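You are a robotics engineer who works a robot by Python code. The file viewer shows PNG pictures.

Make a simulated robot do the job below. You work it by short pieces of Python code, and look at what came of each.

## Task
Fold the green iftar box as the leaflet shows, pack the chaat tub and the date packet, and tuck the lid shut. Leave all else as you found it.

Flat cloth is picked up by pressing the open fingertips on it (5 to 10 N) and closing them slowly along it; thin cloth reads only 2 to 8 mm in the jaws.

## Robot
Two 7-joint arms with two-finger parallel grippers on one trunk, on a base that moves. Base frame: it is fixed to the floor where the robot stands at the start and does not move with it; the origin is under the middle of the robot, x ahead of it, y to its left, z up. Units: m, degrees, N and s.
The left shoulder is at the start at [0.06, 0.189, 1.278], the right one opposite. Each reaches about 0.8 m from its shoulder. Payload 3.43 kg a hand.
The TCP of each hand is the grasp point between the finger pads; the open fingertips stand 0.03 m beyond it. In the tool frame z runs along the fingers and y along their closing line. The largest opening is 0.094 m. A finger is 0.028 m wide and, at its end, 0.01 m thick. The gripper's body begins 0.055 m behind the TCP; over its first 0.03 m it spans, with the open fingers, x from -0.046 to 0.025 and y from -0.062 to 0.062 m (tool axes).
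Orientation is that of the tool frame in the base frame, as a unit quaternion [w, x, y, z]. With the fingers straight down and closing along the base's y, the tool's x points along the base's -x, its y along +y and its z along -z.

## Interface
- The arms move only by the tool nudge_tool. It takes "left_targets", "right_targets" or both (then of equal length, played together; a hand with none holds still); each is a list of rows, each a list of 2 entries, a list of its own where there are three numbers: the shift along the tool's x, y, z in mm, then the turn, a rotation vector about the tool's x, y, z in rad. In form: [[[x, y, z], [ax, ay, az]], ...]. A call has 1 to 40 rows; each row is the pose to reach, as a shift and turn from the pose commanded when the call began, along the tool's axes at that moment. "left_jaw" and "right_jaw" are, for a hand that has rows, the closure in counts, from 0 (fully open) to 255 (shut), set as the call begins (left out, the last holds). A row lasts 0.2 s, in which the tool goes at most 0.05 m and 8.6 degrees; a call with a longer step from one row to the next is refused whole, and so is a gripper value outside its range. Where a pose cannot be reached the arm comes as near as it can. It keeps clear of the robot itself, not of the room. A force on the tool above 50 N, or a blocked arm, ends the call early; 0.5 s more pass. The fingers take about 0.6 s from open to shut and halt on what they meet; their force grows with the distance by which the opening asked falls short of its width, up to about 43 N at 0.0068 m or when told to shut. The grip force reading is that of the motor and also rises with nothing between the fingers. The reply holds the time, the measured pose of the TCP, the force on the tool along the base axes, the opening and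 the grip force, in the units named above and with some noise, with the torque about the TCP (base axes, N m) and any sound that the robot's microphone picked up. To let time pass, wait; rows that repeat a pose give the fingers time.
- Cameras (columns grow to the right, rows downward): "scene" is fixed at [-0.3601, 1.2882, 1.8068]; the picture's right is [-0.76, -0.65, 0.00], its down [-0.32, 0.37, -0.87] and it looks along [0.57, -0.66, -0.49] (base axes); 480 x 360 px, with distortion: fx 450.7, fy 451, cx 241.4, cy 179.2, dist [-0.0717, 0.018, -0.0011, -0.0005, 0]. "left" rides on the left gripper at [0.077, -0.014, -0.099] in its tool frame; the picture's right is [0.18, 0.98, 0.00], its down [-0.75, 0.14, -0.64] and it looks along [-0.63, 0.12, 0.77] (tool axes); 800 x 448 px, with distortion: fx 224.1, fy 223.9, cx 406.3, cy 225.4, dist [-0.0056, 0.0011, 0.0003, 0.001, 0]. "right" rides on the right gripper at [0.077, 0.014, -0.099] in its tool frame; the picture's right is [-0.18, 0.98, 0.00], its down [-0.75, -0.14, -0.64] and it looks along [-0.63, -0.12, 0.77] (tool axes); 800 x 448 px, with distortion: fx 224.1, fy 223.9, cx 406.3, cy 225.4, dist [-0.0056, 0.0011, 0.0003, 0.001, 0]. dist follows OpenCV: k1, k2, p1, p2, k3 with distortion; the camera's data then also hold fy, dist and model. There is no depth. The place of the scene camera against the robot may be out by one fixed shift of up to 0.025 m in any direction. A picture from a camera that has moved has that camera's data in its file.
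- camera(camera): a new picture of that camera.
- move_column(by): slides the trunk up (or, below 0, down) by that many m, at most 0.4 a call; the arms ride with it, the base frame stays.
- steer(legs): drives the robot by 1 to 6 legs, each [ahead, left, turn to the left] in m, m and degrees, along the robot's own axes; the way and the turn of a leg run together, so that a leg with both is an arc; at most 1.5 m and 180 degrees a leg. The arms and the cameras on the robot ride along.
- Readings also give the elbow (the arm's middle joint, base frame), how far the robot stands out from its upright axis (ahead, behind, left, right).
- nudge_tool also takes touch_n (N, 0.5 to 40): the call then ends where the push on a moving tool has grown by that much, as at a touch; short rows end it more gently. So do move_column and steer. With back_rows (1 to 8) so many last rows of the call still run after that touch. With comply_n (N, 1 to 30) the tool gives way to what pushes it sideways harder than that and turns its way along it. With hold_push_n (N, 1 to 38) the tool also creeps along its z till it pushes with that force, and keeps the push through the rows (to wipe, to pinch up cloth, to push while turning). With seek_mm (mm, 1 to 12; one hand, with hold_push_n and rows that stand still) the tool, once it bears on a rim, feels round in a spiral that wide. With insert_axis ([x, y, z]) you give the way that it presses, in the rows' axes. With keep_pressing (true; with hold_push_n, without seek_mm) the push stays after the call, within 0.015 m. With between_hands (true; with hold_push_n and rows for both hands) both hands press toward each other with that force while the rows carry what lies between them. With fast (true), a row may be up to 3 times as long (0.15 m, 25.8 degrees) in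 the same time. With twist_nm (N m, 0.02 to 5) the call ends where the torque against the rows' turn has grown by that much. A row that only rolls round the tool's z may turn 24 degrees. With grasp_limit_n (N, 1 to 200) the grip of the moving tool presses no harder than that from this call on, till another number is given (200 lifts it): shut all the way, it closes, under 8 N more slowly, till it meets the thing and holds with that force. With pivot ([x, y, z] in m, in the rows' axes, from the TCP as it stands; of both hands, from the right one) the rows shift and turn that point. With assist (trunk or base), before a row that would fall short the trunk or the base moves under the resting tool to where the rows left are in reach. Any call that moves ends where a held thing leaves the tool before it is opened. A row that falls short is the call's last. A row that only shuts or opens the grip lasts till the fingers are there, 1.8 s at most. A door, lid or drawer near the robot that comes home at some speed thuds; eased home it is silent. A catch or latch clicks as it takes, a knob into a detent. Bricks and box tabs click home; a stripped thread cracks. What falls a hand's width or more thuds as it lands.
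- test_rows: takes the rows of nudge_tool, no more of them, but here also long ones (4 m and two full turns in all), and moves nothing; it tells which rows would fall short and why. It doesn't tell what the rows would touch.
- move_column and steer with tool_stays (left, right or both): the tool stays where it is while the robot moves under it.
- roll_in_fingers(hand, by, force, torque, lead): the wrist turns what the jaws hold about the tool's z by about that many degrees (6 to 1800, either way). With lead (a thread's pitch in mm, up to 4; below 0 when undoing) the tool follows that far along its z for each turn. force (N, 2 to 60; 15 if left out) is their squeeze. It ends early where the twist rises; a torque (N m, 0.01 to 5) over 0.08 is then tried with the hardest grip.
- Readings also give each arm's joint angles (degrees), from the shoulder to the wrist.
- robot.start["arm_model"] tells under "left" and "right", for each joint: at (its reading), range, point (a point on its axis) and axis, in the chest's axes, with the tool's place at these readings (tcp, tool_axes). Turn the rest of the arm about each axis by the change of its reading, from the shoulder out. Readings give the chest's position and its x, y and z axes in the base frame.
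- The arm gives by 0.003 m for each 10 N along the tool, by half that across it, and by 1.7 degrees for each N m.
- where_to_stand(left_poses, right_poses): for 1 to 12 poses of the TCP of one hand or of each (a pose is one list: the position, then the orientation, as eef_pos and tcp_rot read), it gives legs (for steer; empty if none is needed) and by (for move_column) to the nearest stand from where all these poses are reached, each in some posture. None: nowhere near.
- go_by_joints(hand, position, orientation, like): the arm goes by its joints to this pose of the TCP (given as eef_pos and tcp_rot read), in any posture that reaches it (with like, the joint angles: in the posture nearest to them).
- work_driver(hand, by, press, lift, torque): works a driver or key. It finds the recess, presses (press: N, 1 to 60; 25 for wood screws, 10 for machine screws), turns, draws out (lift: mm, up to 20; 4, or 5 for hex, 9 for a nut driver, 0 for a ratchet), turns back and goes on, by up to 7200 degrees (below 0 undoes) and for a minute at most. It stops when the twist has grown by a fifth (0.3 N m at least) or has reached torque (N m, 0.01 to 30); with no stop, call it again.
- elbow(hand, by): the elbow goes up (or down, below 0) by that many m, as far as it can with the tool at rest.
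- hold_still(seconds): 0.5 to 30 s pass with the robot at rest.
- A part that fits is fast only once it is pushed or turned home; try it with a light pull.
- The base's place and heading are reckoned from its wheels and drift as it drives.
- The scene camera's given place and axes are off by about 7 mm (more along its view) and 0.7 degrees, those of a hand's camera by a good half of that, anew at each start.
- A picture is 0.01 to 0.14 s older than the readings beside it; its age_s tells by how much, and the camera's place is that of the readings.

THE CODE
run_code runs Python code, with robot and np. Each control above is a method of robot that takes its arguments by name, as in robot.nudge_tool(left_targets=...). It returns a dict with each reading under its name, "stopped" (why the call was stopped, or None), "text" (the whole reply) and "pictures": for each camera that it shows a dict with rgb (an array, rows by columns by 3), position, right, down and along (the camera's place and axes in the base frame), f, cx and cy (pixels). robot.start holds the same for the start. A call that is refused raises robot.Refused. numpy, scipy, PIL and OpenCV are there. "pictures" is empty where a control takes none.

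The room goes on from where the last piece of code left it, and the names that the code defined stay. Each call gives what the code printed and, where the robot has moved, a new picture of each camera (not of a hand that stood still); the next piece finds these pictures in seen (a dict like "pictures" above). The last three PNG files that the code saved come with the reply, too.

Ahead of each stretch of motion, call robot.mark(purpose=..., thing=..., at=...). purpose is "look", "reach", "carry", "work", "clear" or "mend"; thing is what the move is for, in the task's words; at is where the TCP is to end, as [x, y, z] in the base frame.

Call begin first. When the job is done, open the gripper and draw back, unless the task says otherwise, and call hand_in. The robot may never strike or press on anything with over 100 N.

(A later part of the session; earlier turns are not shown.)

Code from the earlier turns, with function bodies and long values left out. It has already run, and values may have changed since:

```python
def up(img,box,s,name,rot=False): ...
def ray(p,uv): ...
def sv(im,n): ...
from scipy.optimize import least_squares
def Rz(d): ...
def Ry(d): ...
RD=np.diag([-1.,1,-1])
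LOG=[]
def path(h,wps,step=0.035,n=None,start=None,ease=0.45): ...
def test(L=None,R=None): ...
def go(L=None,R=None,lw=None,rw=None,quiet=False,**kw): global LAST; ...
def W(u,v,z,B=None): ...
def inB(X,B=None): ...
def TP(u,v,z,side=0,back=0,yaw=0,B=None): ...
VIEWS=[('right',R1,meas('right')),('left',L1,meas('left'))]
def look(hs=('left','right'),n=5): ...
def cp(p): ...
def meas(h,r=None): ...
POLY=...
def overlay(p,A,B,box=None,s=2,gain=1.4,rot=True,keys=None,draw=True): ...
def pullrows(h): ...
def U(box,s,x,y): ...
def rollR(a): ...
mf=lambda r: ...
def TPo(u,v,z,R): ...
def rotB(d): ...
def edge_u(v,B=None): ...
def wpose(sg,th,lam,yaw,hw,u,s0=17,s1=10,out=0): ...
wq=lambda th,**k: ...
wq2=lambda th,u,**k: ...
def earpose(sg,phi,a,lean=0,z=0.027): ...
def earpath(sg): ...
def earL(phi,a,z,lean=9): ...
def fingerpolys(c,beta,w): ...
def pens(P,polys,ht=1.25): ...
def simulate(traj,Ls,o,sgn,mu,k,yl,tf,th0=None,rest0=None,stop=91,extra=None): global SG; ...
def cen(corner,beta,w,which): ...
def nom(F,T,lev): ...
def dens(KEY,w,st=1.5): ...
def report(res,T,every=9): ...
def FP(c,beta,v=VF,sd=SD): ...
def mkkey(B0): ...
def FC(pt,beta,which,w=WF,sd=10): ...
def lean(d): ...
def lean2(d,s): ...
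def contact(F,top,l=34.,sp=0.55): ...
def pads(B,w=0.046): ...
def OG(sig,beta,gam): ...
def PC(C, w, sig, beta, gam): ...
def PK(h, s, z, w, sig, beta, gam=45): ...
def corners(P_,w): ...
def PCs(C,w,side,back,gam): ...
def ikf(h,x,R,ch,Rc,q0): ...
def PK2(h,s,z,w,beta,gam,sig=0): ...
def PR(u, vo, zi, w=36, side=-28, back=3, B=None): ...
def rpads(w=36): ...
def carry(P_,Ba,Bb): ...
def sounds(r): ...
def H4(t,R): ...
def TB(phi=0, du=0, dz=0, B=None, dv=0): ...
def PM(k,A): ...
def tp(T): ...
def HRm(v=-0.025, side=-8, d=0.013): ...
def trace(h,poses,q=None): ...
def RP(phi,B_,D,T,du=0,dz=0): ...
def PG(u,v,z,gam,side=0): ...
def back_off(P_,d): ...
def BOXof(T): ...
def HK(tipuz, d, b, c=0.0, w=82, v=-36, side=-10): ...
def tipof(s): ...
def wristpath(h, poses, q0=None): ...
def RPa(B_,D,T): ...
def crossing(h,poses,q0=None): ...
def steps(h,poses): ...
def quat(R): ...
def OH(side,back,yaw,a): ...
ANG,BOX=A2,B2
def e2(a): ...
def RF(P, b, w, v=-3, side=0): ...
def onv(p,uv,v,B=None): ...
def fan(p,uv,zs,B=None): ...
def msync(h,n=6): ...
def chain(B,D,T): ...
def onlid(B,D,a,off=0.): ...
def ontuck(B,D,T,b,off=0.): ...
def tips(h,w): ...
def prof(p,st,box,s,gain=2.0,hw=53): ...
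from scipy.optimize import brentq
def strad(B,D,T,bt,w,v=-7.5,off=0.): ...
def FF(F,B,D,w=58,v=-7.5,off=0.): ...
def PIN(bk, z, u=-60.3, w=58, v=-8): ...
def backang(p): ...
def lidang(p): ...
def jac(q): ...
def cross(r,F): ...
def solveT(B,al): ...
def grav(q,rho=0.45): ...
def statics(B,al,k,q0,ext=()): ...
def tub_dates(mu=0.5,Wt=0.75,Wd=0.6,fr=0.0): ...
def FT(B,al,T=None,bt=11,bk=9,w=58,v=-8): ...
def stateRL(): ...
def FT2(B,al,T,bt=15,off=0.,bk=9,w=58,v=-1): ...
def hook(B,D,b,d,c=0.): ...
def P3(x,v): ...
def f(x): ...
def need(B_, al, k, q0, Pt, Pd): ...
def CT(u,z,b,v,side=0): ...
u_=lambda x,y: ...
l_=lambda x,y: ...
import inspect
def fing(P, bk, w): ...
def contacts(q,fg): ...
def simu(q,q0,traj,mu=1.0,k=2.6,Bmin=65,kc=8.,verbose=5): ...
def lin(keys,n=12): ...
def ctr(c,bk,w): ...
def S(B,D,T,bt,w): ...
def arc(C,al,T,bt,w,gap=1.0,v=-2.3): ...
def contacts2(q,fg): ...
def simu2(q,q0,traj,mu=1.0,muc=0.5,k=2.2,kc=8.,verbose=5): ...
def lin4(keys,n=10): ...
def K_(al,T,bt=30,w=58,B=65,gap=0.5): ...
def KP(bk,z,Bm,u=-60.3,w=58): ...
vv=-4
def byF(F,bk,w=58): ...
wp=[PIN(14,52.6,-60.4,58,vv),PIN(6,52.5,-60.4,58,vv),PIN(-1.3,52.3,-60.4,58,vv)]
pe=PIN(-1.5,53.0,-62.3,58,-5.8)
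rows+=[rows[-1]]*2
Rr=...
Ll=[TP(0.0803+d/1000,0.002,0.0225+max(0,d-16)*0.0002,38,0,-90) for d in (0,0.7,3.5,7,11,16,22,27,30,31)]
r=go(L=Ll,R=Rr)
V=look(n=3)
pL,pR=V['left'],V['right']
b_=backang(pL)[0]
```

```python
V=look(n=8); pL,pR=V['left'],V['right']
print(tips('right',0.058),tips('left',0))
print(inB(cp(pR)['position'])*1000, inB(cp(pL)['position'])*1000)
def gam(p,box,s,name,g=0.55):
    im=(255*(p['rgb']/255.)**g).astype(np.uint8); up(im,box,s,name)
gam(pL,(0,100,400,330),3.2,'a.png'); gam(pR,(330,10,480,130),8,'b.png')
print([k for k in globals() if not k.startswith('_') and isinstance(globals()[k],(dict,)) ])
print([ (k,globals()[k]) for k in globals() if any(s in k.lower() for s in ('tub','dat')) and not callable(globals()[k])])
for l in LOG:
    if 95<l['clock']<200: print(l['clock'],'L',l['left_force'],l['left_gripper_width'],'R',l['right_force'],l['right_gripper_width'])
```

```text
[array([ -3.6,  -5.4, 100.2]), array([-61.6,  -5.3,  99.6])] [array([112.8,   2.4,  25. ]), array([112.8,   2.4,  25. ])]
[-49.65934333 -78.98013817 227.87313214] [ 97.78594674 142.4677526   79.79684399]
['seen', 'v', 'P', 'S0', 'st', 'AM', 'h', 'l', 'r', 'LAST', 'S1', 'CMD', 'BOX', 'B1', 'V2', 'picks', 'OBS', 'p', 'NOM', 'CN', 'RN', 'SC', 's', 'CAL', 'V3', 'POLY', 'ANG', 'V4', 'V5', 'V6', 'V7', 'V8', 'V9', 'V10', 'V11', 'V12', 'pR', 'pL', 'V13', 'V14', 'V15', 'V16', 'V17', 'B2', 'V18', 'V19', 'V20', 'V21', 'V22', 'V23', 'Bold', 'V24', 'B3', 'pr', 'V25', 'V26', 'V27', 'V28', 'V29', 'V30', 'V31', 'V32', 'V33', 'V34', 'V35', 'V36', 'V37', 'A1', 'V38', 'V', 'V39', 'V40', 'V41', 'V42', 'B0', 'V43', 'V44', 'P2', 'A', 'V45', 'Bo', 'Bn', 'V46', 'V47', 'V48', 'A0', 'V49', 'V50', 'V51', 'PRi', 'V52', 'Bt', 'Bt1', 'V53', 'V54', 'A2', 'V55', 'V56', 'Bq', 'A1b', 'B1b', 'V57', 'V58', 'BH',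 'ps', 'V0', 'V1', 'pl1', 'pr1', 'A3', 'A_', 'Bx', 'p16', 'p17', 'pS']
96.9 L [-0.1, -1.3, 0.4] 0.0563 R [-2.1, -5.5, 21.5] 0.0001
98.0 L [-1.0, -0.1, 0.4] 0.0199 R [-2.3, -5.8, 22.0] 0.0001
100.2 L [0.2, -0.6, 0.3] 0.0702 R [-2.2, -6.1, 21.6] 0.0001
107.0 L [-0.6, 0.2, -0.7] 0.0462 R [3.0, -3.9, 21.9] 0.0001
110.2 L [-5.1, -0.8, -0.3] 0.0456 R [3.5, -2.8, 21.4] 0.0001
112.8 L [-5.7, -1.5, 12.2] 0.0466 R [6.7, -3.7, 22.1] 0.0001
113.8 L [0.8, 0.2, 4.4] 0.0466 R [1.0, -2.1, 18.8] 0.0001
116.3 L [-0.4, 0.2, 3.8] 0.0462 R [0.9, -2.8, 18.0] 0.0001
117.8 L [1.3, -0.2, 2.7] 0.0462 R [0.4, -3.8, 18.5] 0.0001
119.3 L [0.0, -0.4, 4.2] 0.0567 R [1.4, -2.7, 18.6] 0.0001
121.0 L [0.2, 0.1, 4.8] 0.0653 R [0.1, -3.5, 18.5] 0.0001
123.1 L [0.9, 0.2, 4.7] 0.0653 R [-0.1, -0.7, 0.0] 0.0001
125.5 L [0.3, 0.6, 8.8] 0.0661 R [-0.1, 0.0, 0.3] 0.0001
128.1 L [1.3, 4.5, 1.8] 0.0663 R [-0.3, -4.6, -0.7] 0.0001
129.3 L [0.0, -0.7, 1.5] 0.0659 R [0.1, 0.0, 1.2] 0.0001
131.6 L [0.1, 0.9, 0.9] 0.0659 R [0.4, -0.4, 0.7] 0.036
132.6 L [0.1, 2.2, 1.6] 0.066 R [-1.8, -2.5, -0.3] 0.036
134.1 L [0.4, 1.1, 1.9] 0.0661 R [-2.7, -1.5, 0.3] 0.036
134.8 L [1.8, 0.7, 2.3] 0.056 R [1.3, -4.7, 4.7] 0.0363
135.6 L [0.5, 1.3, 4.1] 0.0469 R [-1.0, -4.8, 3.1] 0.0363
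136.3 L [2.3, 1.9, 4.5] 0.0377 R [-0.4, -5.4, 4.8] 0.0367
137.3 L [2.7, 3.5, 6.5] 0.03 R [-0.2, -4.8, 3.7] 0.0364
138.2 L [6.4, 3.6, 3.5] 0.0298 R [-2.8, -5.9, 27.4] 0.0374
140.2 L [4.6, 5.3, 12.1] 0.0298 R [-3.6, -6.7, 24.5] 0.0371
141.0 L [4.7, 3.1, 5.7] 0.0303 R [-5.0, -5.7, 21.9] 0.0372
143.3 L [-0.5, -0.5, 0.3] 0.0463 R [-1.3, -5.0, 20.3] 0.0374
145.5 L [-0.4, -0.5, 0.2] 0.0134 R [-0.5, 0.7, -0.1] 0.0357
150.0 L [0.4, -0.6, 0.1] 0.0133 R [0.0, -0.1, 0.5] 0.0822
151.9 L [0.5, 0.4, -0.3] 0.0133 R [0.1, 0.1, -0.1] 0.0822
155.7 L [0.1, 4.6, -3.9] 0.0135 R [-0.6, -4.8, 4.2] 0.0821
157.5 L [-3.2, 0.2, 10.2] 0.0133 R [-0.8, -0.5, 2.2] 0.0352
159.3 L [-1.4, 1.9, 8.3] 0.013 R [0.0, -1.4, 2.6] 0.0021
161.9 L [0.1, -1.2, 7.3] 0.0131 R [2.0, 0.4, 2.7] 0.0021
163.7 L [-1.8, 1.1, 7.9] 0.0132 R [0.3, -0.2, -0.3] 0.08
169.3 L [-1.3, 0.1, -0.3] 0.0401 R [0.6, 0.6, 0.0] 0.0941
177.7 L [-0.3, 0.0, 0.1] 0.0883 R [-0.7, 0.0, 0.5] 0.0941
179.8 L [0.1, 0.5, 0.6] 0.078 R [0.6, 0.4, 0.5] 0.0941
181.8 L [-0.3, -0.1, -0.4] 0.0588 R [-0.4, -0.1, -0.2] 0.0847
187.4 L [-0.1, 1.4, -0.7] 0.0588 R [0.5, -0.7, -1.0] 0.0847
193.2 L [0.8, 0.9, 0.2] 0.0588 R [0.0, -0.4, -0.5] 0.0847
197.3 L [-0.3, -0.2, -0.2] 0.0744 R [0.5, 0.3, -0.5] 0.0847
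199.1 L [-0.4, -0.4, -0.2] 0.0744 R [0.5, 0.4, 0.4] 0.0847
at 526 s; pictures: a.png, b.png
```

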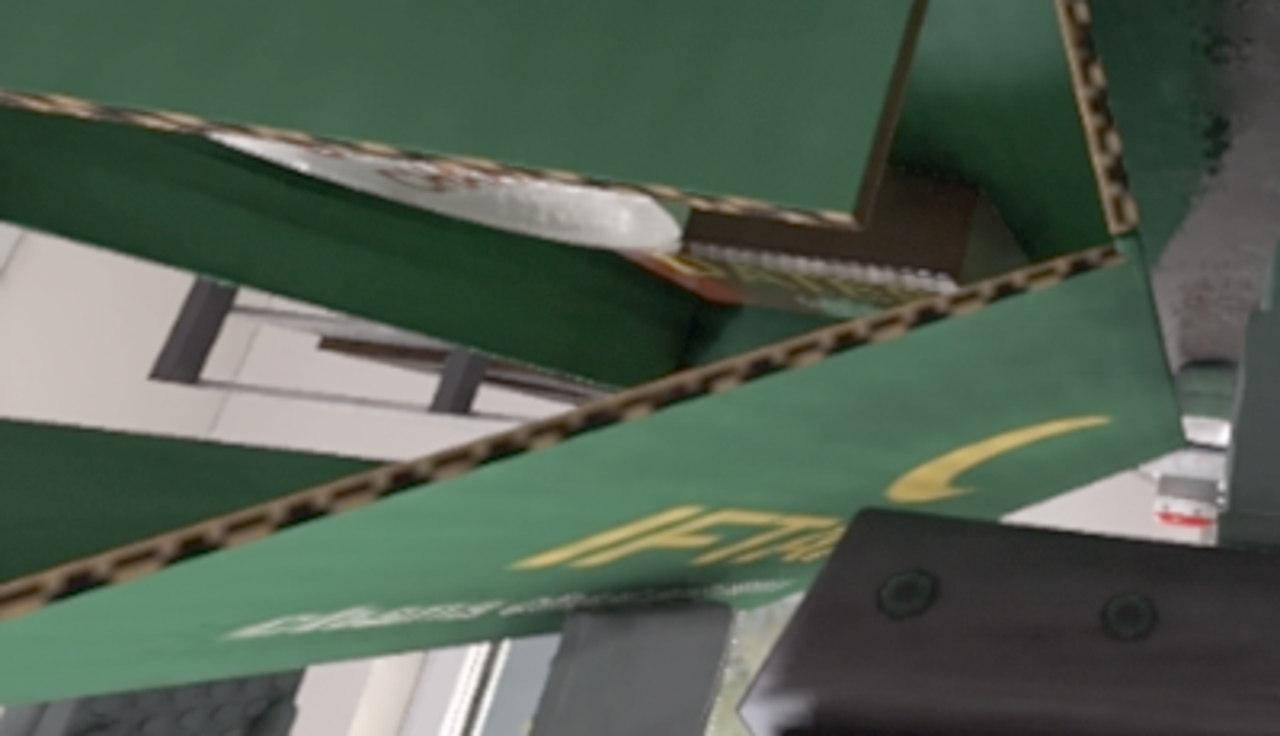

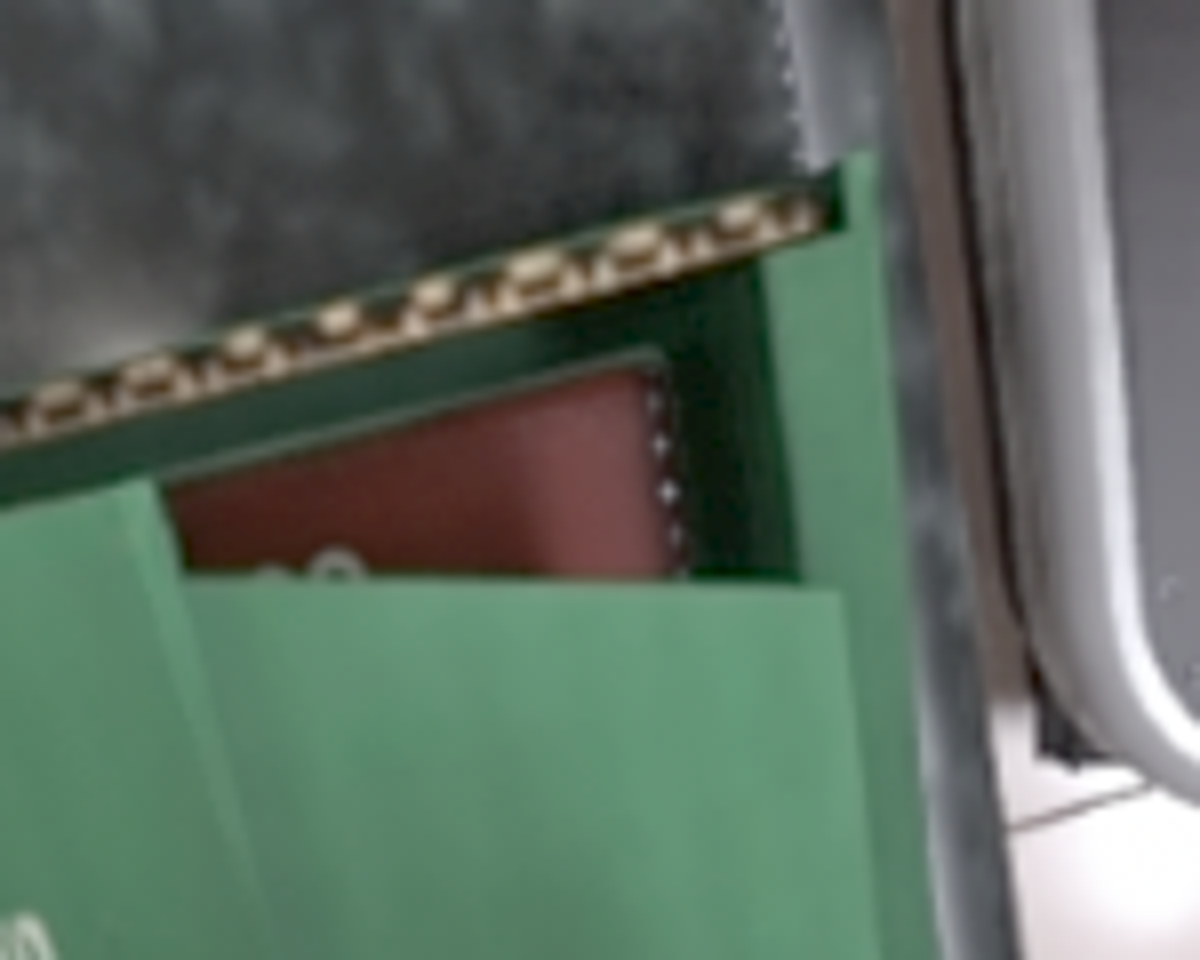

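```python
print(len(VIEWS)); 
for i,(h,p,m) in list(enumerate(VIEWS))[-26:]:
    print(i,h,(inB(m[0])*1000).round(0),end=' | ')
print()
# tub rim (far/rear side) and dates' rear top edge in the left picture now
pts=np.array([(215,135),(300,168),(400,200),(500,228),(600,247),(660,250),(680,238),(660,208)])/3.2+np.array([0,100])
for z in (34,36,38): 
    X=np.array(fan(pL,pts,[z])[0])[:,:2]; c=least_squares(lambda c:np.linalg.norm(X-c[:2],axis=1)-c[2],[-20,37,30]).x; print(z,c.round(1))
print(fan(pL,np.array([(685,240),(955,280),(975,185),(690,207)])/3.2+np.array([0,100]),[0,20,26]))
print('dates front right corner',fan(pR,np.array([(648,368),(690,575),(165,485)])/8+np.array([330,10]),[15,20,26]))
print('lid',onv(pL,np.array([(5,605),(400,478),(800,352),(1120,255)])/3.2+np.array([0,100]),72.5))
print('tuck tip z',[onv(pL,np.array([(5,420),(370,462)])/3.2+np.array([0,100]),v_).tolist() for v_ in (30,0,-30,-55)])
print('tip R',[onv(pR,[(330+838/8,10+592/8)],v_).tolist() for v_ in (-54,-56,-58)], 'corner',fan(pR,[(330+158/8,10+480/8)],[104,108,112]))
```

```text
242
216 left [ 79. 158. 109.] | 217 right [ 34. -44.  49.] | 218 left [ 79. 158. 109.] | 219 right [ 8. 36. 62.] | 220 left [ 79. 158. 109.] | 221 right [-14.   3. 212.] | 222 left [107.  18.  45.] | 223 right [-24.  -4. 133.] | 224 left [107.  18.  45.] | 225 right [-24.  -4. 133.] | 226 left [106.  18.  45.] | 227 right [-32.  -2. 124.] | 228 left [107.  18.  45.] | 229 right [  2.  -4. 108.] | 230 left [106.  18.  45.] | 231 right [-43.  -3.  99.] | 232 left [81. 20. 45.] | 233 right [-47.  -4.  94.] | 234 left [81. 20. 46.] | 235 right [-37.  -6.  88.] | 236 left [81. 20. 45.] | 237 right [-33.  -5.  85.] | 238 left [113.  21.  49.] | 239 right [-33.  -5. 130.] | 240 left [113.  21.  49.] | 241 right [-33.  -5. 130.]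 | 
34 [-33.5  19.9  32.1]
36 [-27.8  25.2  30.7]
38 [-22.   30.6  29.3]
[[[-85.5, -104.6, 0.0], [1.5, -104.5, 0.0], [31.1, -27.7, 0.0], [-63.5, -72.9, -0.0]], [[-39.6, -42.6, 20.0], [25.7, -42.6, 20.0], [47.8, 15.0, 20.0], [-23.1, -18.9, 20.0]], [[-25.8, -24.1, 26.0], [32.9, -24.0, 26.0], [52.8, 27.8, 26.0], [-10.9, -2.7, 26.0]]]
dates front right corner [[[-49.4, -69.2, 15.0], [-50.8, -52.0, 15.0], [-1.1, -68.8, 15.0]], [[-49.4, -69.5, 20.0], [-50.8, -52.6, 20.0], [-2.3, -69.1, 20.0]], [[-49.4, -69.7, 26.0], [-50.7, -53.3, 26.0], [-3.6, -69.4, 26.0]]]
lid [[ 6.9 94.6]
 [30.  81.8]
 [58.4 66.4]
 [85.6 52. ]]
tuck tip z [[[-57.7, 81.2], [-15.4, 81.3]], [[-99.2, 81.6], [-45.6, 81.7]], [[-140.7, 82.0], [-75.8, 82.1]], [[-175.3, 82.3], [-100.9, 82.5]]]
tip R [[[-62.2, 57.4]], [[-61.2, 71.1]], [[-60.2, 84.7]]] corner [[[-21.1, -73.4, 104.0]], [[-22.0, -73.6, 108.0]], [[-22.9, -73.7, 112.0]]]
at 526 s; pictures: none, as the robot has not moved
```

```python
p_old=VIEWS[224][1]; gam(p_old,(0,100,400,330),3.2,'a.png')
gam(VIEWS[221][1],(200,0,620,300),3,'b.png',0.7)
def eq(al,k,q0,ext=()):
    B=brentq(lambda B:statics(B,al,k,np.array(q0),ext)[3],62,89); q,N,f,_=statics(B,al,k,np.array(q0),ext); return q.round(1),round(N,2),round(f,2),round(f/N,2)
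for q0_ in ((45,46,44),(45,50,48),(45,60,52),(45,60,63),(45,46,63),(45,78,63),(45,88,63),(45,88,88)):
    for al in (3,0,-3):
        try: print(q0_,al,eq(al,2.2,q0_))
        except Exception as e: print(q0_,al,e)
```

```text
(45, 46, 44) 3 (array([ 72.2, 104.8,  71.5]), np.float64(0.99), np.float64(0.56), np.float64(0.57))
(45, 46, 44) 0 (array([ 74. , 106. ,  70.9]), np.float64(0.98), np.float64(0.54), np.float64(0.55))
(45, 46, 44) -3 (array([ 75.9, 107.1,  70. ]), np.float64(0.96), np.float64(0.52), np.float64(0.54))
(45, 50, 48) 3 (array([ 72.3, 104.7,  71.6]), np.float64(0.83), np.float64(0.54), np.float64(0.66))
(45, 50, 48) 0 (array([ 74.1, 105.9,  71. ]), np.float64(0.82), np.float64(0.53), np.float64(0.65))
(45, 50, 48) -3 (array([ 76. , 107. ,  70.2]), np.float64(0.8), np.float64(0.52), np.float64(0.65))
(45, 60, 52) 3 (array([ 70.6, 106.4,  69.6]), np.float64(0.58), np.float64(0.48), np.float64(0.84))
(45, 60, 52) 0 (array([ 72.4, 107.6,  69. ]), np.float64(0.56), np.float64(0.48), np.float64(0.86))
(45, 60, 52) -3 (array([ 74.3, 108.7,  68.1]), np.float64(0.53), np.float64(0.49), np.float64(0.91))
(45, 60, 63) 3 (array([ 74.2, 102.8,  74. ]), np.float64(0.3), np.float64(0.51), np.float64(1.71))
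(45, 60, 63) 0 (array([ 76. , 104. ,  73.3]), np.float64(0.29), np.float64(0.52), np.float64(1.83))
(45, 60, 63) -3 (array([ 78. , 105. ,  72.5]), np.float64(0.26), np.float64(0.54), np.float64(2.08))
(45, 46, 63) 3 (array([78.4, 98.6, 79. ]), np.float64(0.53), np.float64(0.61), np.float64(1.16))
(45, 46, 63) 0 (array([80.2, 99.8, 78.4]), np.float64(0.52), np.float64(0.61), np.float64(1.18))
(45, 46, 63) -3 (array([ 82.2, 100.8,  77.5]), np.float64(0.5), np.float64(0.62), np.float64(1.23))
(45, 78, 63) 3 (array([ 68.8, 108.2,  67.4]), np.float64(0.01), np.float64(0.38), np.float64(29.02))
(45, 78, 63) 0 (array([ 70.6, 109.4,  66.8]), np.float64(-0.01), np.float64(0.41), np.float64(-45.77))
(45, 78, 63) -3 (array([ 72.6, 110.4,  66. ]), np.float64(-0.04), np.float64(0.44), np.float64(-10.3))
(45, 88, 63) 3 (array([ 65.8, 111.2,  63.8]), np.float64(-0.14), np.float64(0.31), np.float64(-2.14))
(45, 88, 63) 0 (array([ 67.6, 112.4,  63.2]), np.float64(-0.17), np.float64(0.35), np.float64(-2.01))
(45, 88, 63) -3 (array([ 69.6, 113.4,  62.4]), np.float64(-0.21), np.float64(0.39), np.float64(-1.83))
(45, 88, 88) 3 (array([ 74. , 103. ,  73.7]), np.float64(-0.76), np.float64(0.37), np.float64(-0.49))
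(45, 88, 88) 0 (array([ 75.8, 104.2,  73.1]), np.float64(-0.78), np.float64(0.44), np.float64(-0.56))
(45, 88, 88) -3 (array([ 77.7, 105.3,  72.2]), np.float64(-0.81), np.float64(0.52), np.float64(-0.63))
at 526 s; pictures: a.png, b.png
```

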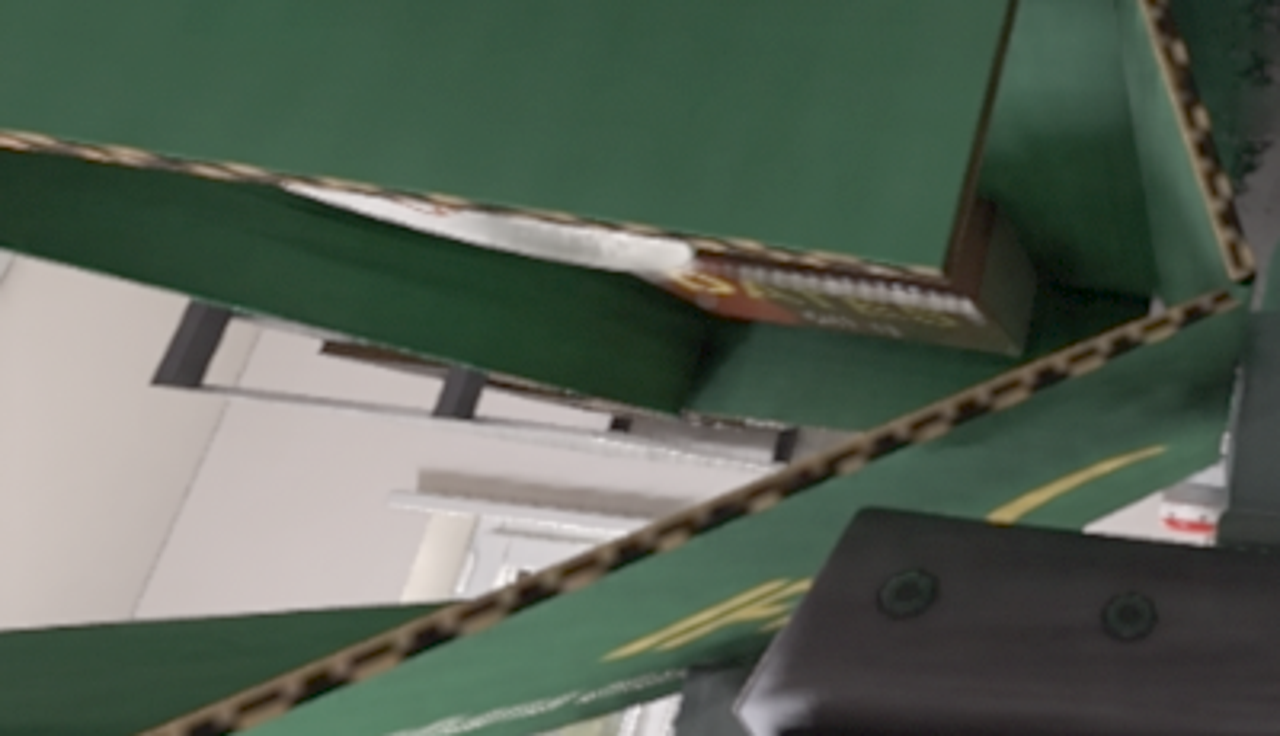

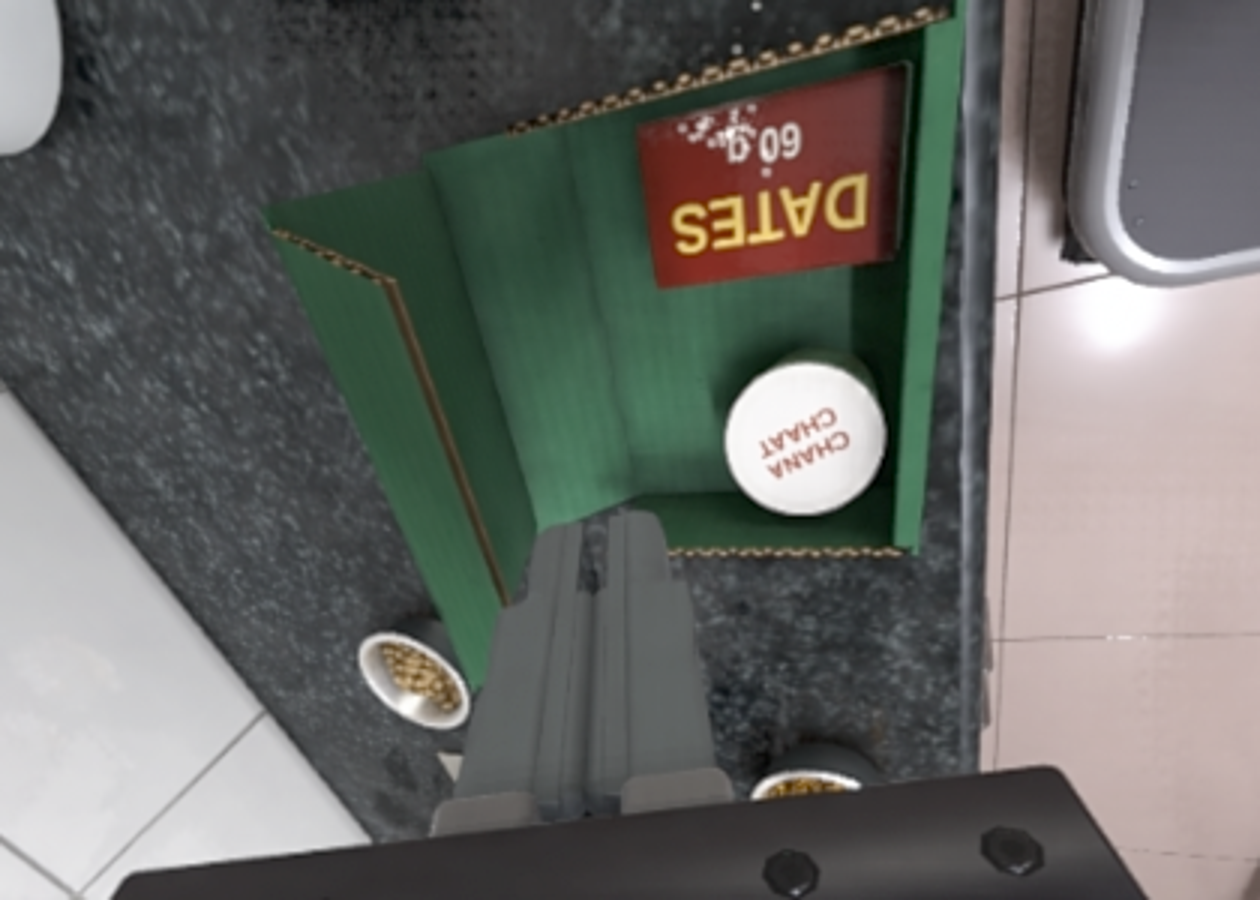

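```python
pT=VIEWS[221][1]
cs=np.array([(637,125),(905,63),(895,258),(660,290)])/3+np.array([200,0])
for z in (22,26,30,34):
    X=np.array(fan(pT,cs,[z])[0])[:,:2]; print(z,X.round(1).tolist(),[round(float(np.linalg.norm(X[i]-X[(i+1)%4])),1) for i in range(4)])
tp=np.array([(726,440),(748,385),(800,362),(860,382),(886,435),(865,492),(800,516),(748,492)])/3+np.array([200,0])
for z in (36,38,40):
    X=np.array(fan(pT,tp,[z])[0])[:,:2]; print(z,least_squares(lambda c:np.linalg.norm(X-c[:2],axis=1)-c[2],[-20,37,30]).x.round(1))
pts=np.array([(285,186),(400,222),(500,250),(600,268),(660,276),(692,266),(690,245)])/3.2+np.array([0,100])
for z in (38,39,40):
    X=np.array(fan(p_old,pts,[z])[0])[:,:2]; print('old left',z,least_squares(lambda c:np.linalg.norm(X-c,axis=1)-30.2,[-20,37]).x.round(1))
pts=np.array([(215,135),(300,168),(400,200),(500,228),(600,247),(660,250),(680,238),(660,208)])/3.2+np.array([0,100])
for z in (38,39,40):
    X=np.array(fan(pL,pts,[z])[0])[:,:2]; print('new left',z,least_squares(lambda c:np.linalg.norm(X-c,axis=1)-30.2,[-20,37]).x.round(1))
print('dates rear corner old',fan(p_old,np.array([(972,305)])/3.2+np.array([0,100]),[26,28,30,32]),'new',fan(pL,np.array([(955,283)])/3.2+np.array([0,100]),[26,28,30,32]))
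for i in (217,219): gam(VIEWS[i][1],(100,0,700,400),2,'%s.png'%('a' if i==217 else 'b'),0.7)
```

```text
22 [[30.8, -69.7], [-52.5, -68.6], [-52.7, -18.9], [30.7, -19.7]] [83.3, 49.7, 83.4, 50.0]
26 [[29.5, -69.7], [-52.6, -68.6], [-52.8, -19.6], [29.4, -20.4]] [82.1, 49.0, 82.2, 49.3]
30 [[28.1, -69.7], [-52.8, -68.7], [-53.0, -20.4], [28.0, -21.2]] [80.9, 48.3, 81.0, 48.5]
34 [[26.8, -69.7], [-52.9, -68.7], [-53.1, -21.1], [26.6, -21.9]] [79.7, 47.6, 79.7, 47.8]
36 [-23.3  38.3  30.7]
38 [-23.6  37.4  30.4]
40 [-23.9  36.6  30.2]
old left 38 [-26.   26.8]
old left 39 [-22.9  30.7]
old left 40 [-19.8  34.6]
new left 38 [-21.9  31.8]
new left 39 [-19.   35.4]
new left 40 [-16.1  39. ]
dates rear corner old [[[29.8, -32.6, 26.0]], [[32.3, -25.8, 28.0]], [[34.7, -19.0, 30.0]], [[37.2, -12.2, 32.0]]] new [[[32.2, -26.3, 26.0]], [[34.6, -20.0, 28.0]], [[37.1, -13.7, 30.0]], [[39.5, -7.5, 32.0]]]
at 526 s; pictures: a.png, b.png
```

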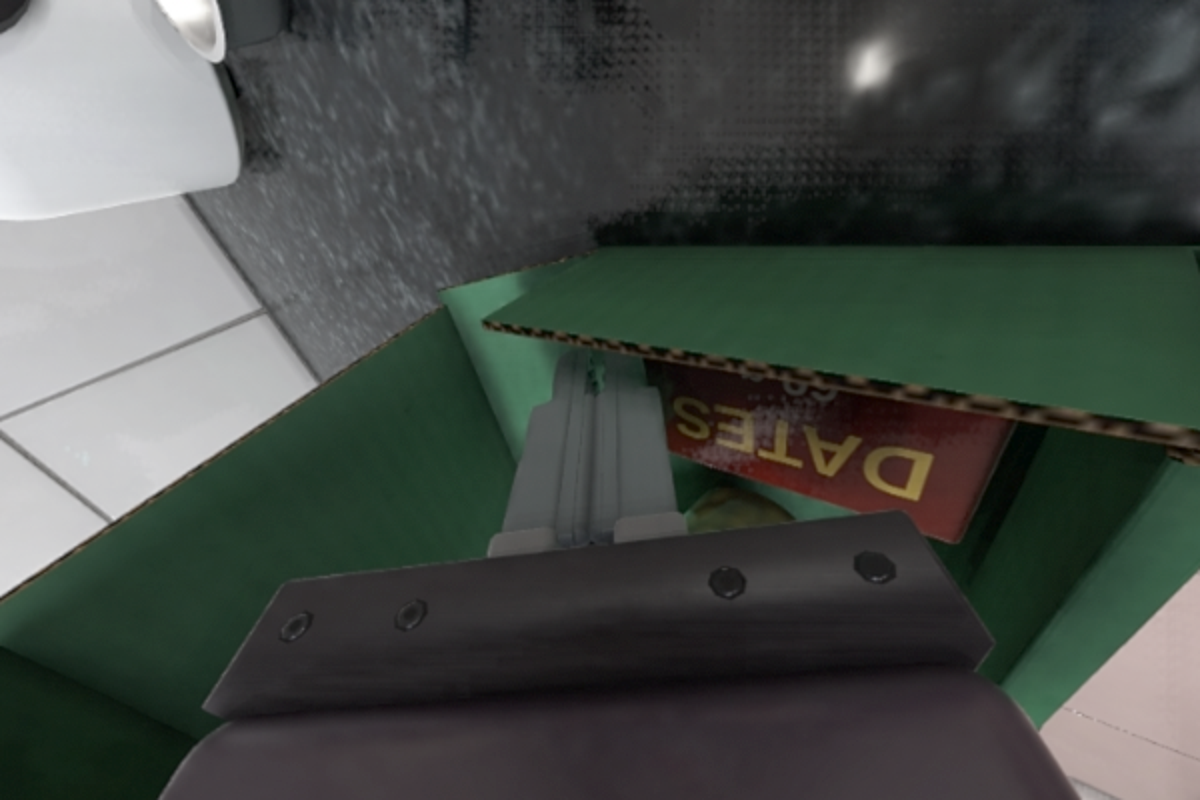

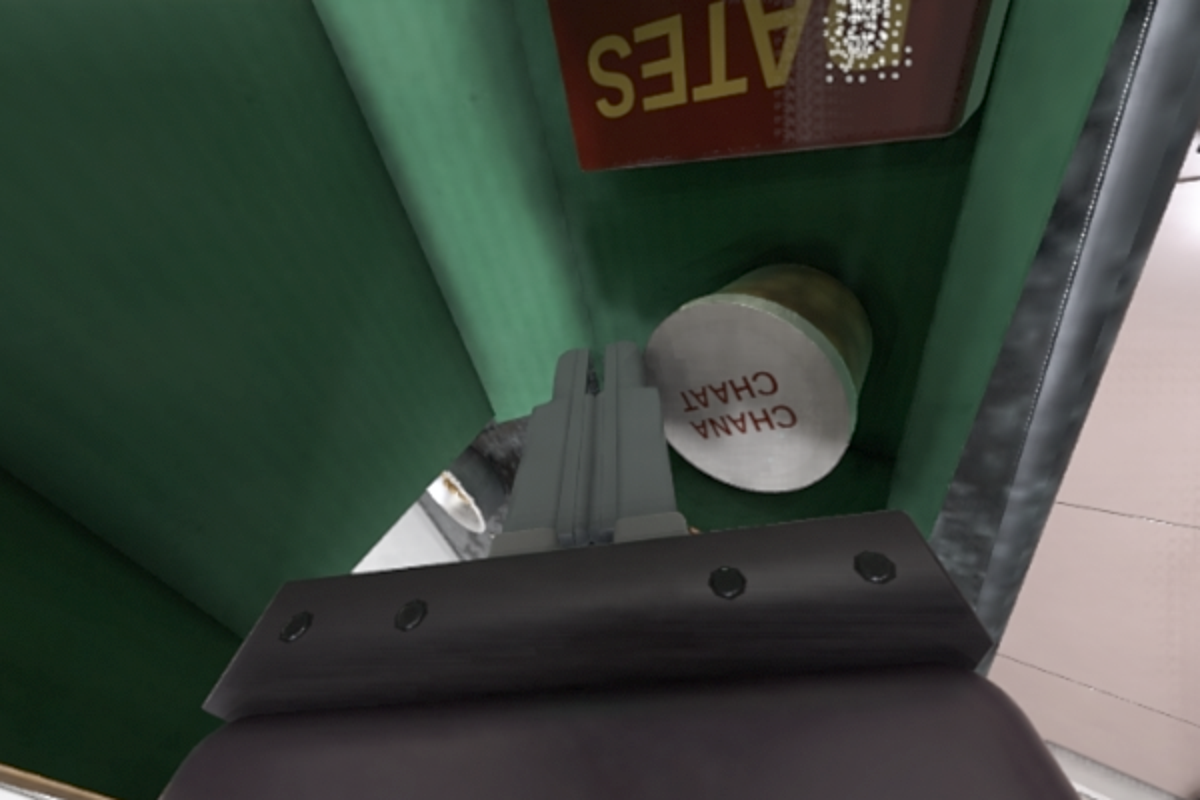

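```python
def tri(obs):
    A=np.zeros((3,3)); b=np.zeros(3); L=[]
    for p,uv in obs:
        q=cp(p); o=inB(q['position'])*1000; d=(ray(q,[uv])@Rz(BOX['a']))[0]; d/=np.linalg.norm(d); M=np.eye(3)-np.outer(d,d); A+=M; b+=M@o; L.append((M,o))
    X=np.linalg.solve(A,b); return X.round(1),[round(float(np.linalg.norm(M@(X-o))),1) for M,o in L]
p219=VIEWS[219][1]; p221=VIEWS[221][1]; p229=VIEWS[229][1]
print('rear-left',tri([(p219,(100+583/2-0.25,169/2-0.25)),(p221,(200+660/3-0.33,290/3-0.33))]))
print('front-left',tri([(p219,(100+957/2-0.25,133/2-0.25)),(p221,(200+895/3-0.33,258/3-0.33))]))
gam(p221,(380,0,530,195),6,'a.png',0.5); gam(p219,(350,0,700,290),3.5,'b.png',0.5)
for l in LOG:
    if 179<l['clock']<200: print(l['clock'],l['left_gripper_width'],l['left_grip_force'],l['right_gripper_width'],l['right_grip_force'],l.get('left_mean force'),l.get('right_mean force'))
print({k:v for k,v in ANG.items()})
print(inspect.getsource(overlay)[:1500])
```

```text
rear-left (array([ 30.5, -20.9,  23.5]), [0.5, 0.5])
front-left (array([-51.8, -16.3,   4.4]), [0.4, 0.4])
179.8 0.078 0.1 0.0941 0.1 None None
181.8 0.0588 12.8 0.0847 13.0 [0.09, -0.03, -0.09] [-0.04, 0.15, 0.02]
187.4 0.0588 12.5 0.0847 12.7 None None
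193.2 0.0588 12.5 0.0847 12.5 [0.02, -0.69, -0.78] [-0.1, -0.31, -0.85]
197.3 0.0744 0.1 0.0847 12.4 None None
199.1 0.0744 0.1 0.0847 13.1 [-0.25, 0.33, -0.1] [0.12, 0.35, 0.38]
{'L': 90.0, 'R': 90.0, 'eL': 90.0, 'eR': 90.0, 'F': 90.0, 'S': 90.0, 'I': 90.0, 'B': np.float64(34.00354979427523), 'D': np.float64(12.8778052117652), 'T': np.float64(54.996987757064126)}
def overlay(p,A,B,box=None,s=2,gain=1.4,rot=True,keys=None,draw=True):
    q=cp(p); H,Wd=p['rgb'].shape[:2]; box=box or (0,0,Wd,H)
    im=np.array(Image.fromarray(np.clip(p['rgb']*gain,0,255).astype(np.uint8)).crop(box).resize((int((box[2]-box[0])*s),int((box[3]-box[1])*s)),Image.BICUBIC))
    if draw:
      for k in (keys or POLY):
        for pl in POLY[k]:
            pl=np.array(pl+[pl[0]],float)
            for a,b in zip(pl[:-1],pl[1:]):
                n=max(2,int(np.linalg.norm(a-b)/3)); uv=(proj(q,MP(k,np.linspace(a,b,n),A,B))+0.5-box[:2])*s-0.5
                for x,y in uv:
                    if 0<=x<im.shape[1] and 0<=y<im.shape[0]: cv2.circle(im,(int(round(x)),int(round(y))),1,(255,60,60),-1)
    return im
at 526 s; pictures: a.png, b.png
```

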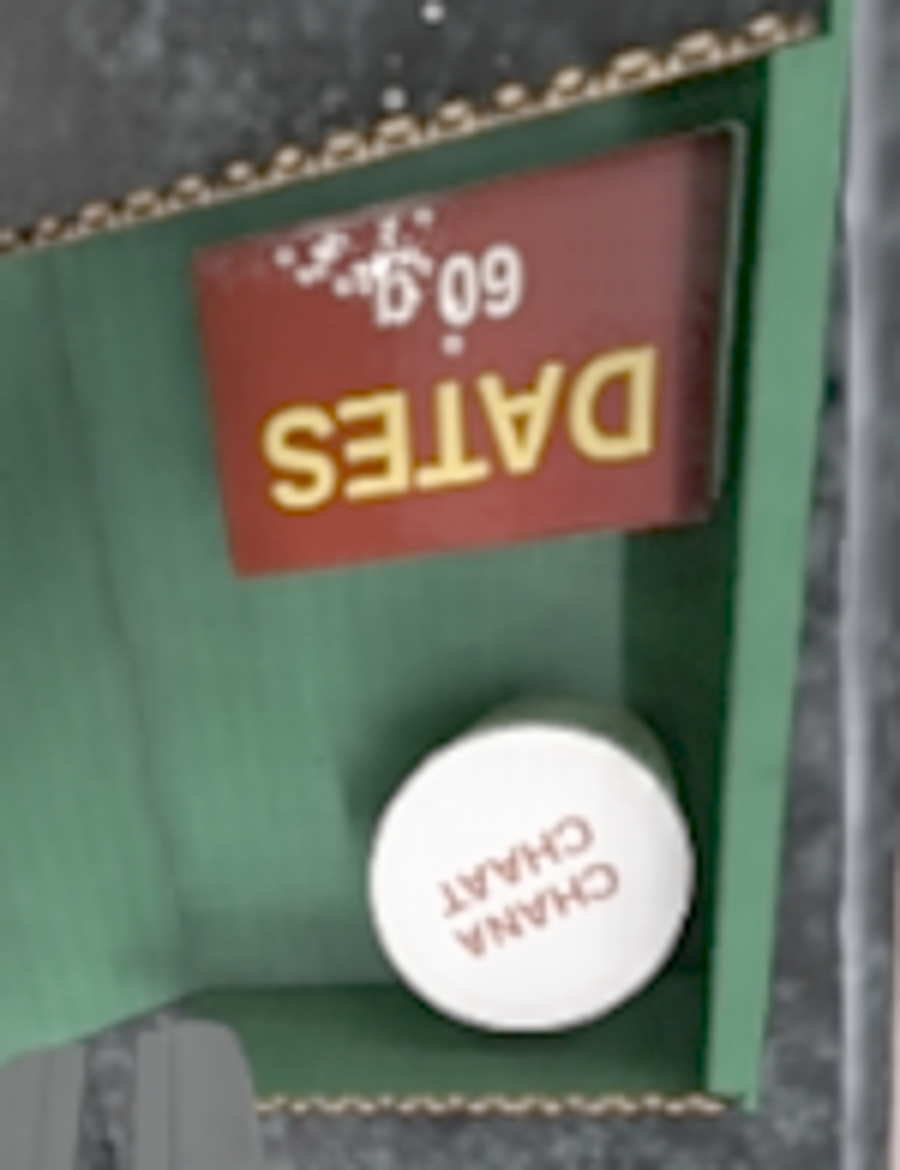

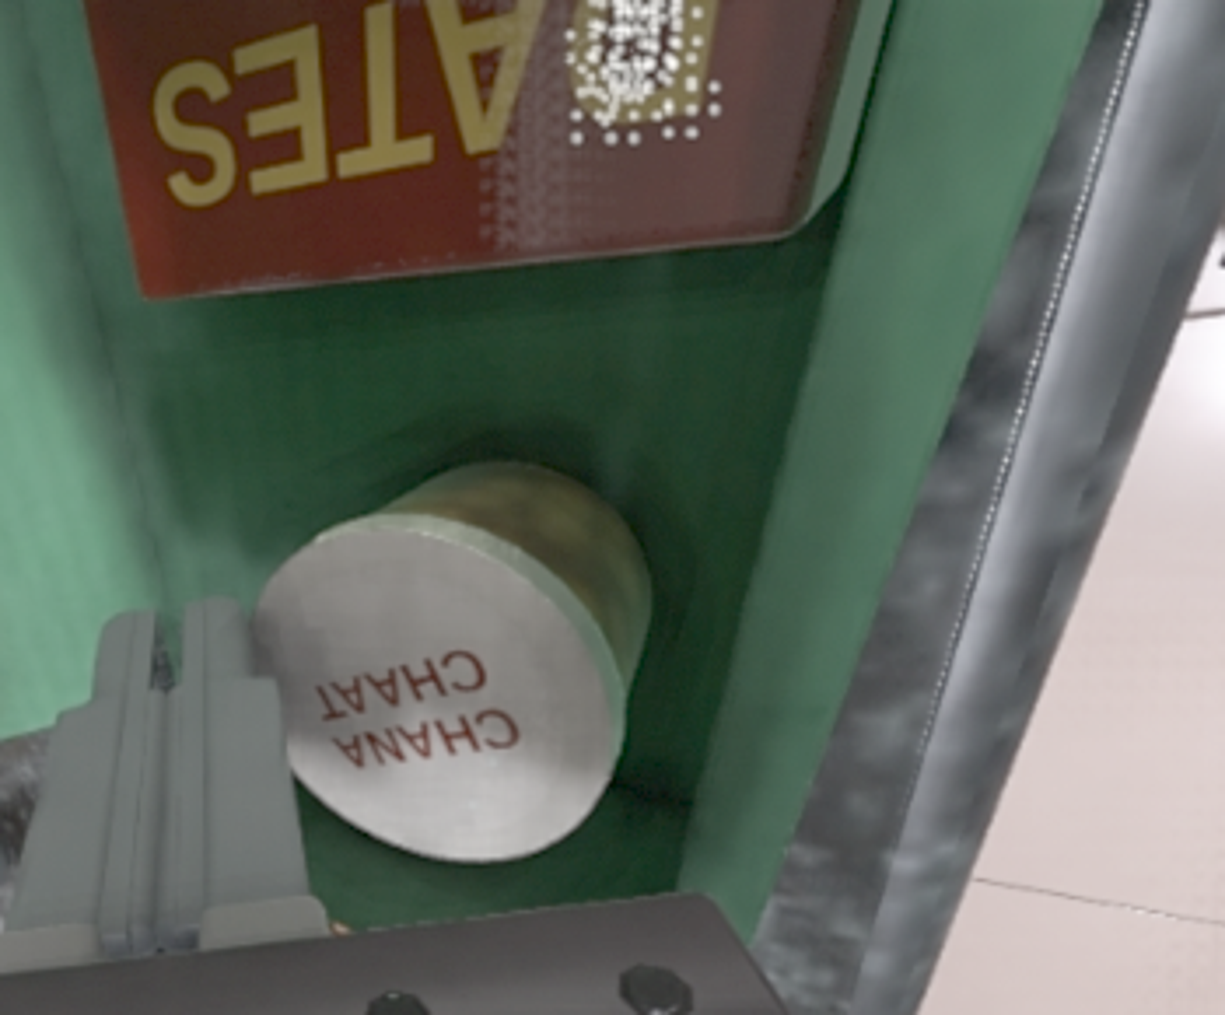

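```python
f221=lambda pts:(np.array(pts,float)+0.5)/6-0.5+np.array([380,0]); f219=lambda pts:(np.array(pts,float)+0.5)/3.5-0.5+np.array([350,0])
print(inB(cp(p221)['position'])*1000,inB(cp(p219)['position'])*1000)
print('left wall foot',fan(p221,f221([(200,990),(370,985),(695,968)]),[0]))
print('left wall top',fan(p221,f221([(270,1105),(500,1105),(720,1104)]),[53,55]))
print('right wall top',fan(p221,f221([(10,245),(400,135),(800,25)]),[53,55]))
print('back crease',fan(p221,f221([(50,270),(110,620),(185,985)]),[0]))
print('inner top edge',fan(p221,f221([(770,60),(740,560),(708,1088)]),[55]))
X=np.array(fan(p219,f219([(440,476),(500,461),(560,473),(620,520),(648,580)]),[0])[0])[:,:2]; print('tub base',np.linalg.norm(X-[-23.6,37.4],axis=1).round(1))
X=np.array(fan(p221,f221([(480,712),(520,698),(560,698),(620,718),(660,755)]),[0])[0])[:,:2]; print('tub base',np.linalg.norm(X-[-23.6,37.4],axis=1).round(1))
tp=f219([(255,610),(300,555),(390,530),(480,555),(570,635),(613,740),(580,825),(490,860),(380,838),(295,770)])
for z in (36,38,40):
    X=np.array(fan(p219,tp,[z])[0])[:,:2]; print(z,least_squares(lambda c:np.linalg.norm(X-c[:2],axis=1)-c[2],[-20,37,30]).x.round(1))
print('dates',fan(p221,f221([(192,247),(735,127),(712,519),(237,577)]),[22,24]))
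print('dates219',fan(p219,f219([(145,298),(800,232),(858,5),(845,180)]),[22,24]))
print({k:np.round(v,1).tolist() for k,v in POLY.items()})
```

```text
[-62.98199663 -70.18128943 298.73990482] [-65.21995159 -36.98082238 130.90205679]
left wall foot [[[64.2, 74.4, 0.0], [20.0, 74.4, 0.0], [-53.4, 72.4, 0.0]]]
left wall top [[[30.3, 76.3, 53.0], [-19.3, 76.0, 53.0], [-61.0, 75.4, 53.0]], [[29.5, 75.1, 55.0], [-19.6, 74.8, 55.0], [-61.1, 74.2, 55.0]]]
right wall top [[[50.1, -76.2, 53.0], [-10.9, -76.8, 53.0], [-60.8, -77.0, 53.0]], [[49.2, -76.1, 55.0], [-11.4, -76.7, 55.0], [-60.8, -77.0, 55.0]]]
back crease [[[67.4, -72.4, 0.0], [69.0, -12.3, 0.0], [68.0, 72.9, 0.0]]]
inner top edge [[[-57.6, -74.5, 55.0], [-58.1, -19.0, 55.0], [-58.7, 70.8, 55.0]]]
tub base [28.6 26.8 24.7 21.7 20. ]
tub base [27.4 25.8 24.2 23.1 23.7]
36 [-17.2  38.2  30.3]
38 [-18.3  36.6  29.7]
40 [-19.3  35.   29. ]
dates [[[31.5, -70.5, 22.0], [-52.8, -68.7, 22.0], [-52.6, -18.8, 22.0], [31.6, -20.8, 22.0]], [[30.8, -70.5, 24.0], [-52.9, -68.7, 24.0], [-52.7, -19.2, 24.0], [31.0, -21.1, 24.0]]]
dates219 [[[31.9, -20.9, 22.0], [-53.7, -19.6, 22.0], [-54.1, -35.7, 22.0], [-56.3, -23.3, 22.0]], [[30.1, -21.2, 24.0], [-53.9, -19.9, 24.0], [-54.3, -35.7, 24.0], [-56.5, -23.6, 24.0]]]
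{'base': [[[-66.0, -76.5], [67.5, -76.5], [67.5, 76.5], [-66.0, 76.5]], [[-61.2, 23.8], [-57.3, 23.8], [-57.3, 60.2], [-61.2, 60.2]], [[-61.2, -60.2], [-57.3, -60.2], [-57.3, -23.8], [-61.2, -23.8]]], 'L': [[[-63.0, 76.5], [64.3, 76.5], [64.3, 132.0], [-63.0, 132.0]]], 'R': [[[-63.0, -76.5], [64.3, -76.5], [64.3, -132.0], [-63.0, -132.0]]], 'eL': [[[-63.0, 80.0], [-122.7, 80.0], [-122.7, 120.0], [-102.0, 130.3], [-63.0, 130.3]]], 'eR': [[[-63.0, -80.0], [-122.7, -80.0], [-122.7, -120.0], [-102.0, -130.3], [-63.0, -130.3]]], 'F': [[[-120.5, -77.7], [-66.0, -77.7], [-66.0, 77.7], [-120.5, 77.7]]], 'S': [[[-127.5, -73.7], [-120.5, -73.7], [-120.5, 73.7], [-127.5, 73.7]]], 'I': [[[-127.5, 73.7], [-180.3, 71.0], [-180.3, 59.0], [-183.3, 57.0], [-183.3, 27.0], [-180.3, 25.0], [-180.3, -25.0], [-183.3, -27.0], [-183.3, -57.0], [-180.3, -59.0], [-180.3, -71.0], [-127.5, -73.7]]], 'B': [[[67.5, -76.7], [122.5, -76.7], [122.5, 76.7], [67.5, 76.7]]], 'D': [[[122.5, -72.5], [246.0, -72.5], [246.0, 72.5], [122.5, 72.5]]], 'T': [[[246, 68], [293, 58], [293, -58], [246, -68]]]}
at 526 s; pictures: none, as the robot has not moved
```

```python
t_,R_=meas('right'); q=cp(pR)
pts=(np.array([(790,425),(815,427),(835,478),(868,484),(915,560),(950,640),(970,670),(880,640)])+0.5)/2.6-0.5+np.array([150,0])
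o=(q['position']-t_)@R_; d=ray(q,pts)@R_
for x in (0.014,0.0,-0.014):
    X=o+d*((x-o[0])/d[:,0])[:,None]; print(x,[(round(a*1000-29,1),round(30-b*1000,1)) for a,b in X[:,1:].tolist()])
def DP(c,th,z,lean=20,s=0):
    # right hand over the packet: fingertips' centre at c (mm) + s along its axis, packet turned by th
    R=Rz(BOX['a'])@Rz(-th)@Ry(-lean)@RD; d=np.array([-np.cos(np.radians(th)),np.sin(np.radians(th))]); c=np.array(c)+s*d
    return W(c[0]/1000,c[1]/1000,z/1000)-R[:,2]*0.03,R
for nm,ps_ in (('hover',DP((-10,-44.5),0,60)),('drag',DP((12,-29),22,29)),('final',DP((4,-28),45,14))):
    print(nm,(inB(ps_[0])*1000).round(),(inB(ps_[0]+ps_[1]@[0.077,0.014,-0.099])*1000).round()); test(R=[ps_])
test(L=[TP(0.03,0.076,0.055,30,0,-90)])
```

```text
0.014 [(3.9, 4.1), (8.8, 7.1), (8.2, 29.6), (13.3, 33.5), (14.3, 56.9), (13.2, 74.0), (13.7, 79.3), (4.7, 72.5)]
0.0 [(7.9, -25.0), (14.1, -21.2), (13.3, 6.5), (19.6, 11.3), (20.8, 40.2), (19.5, 61.3), (20.1, 67.9), (9.0, 59.4)]
-0.014 [(12.0, -54.0), (19.3, -49.5), (18.4, -16.5), (25.9, -10.8), (27.3, 23.6), (25.8, 48.7), (26.5, 56.5), (13.3, 46.4)]
hover [-20. -45.  88.] [-126.  -31.  155.]
every row is in reach
drag [  2. -25.  57.] [-91.  28. 124.]
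every row is in reach
final [ -3. -21.  42.] [-68.  64. 109.]
every row is in reach
every row is in reach
at 526 s; pictures: scene
```

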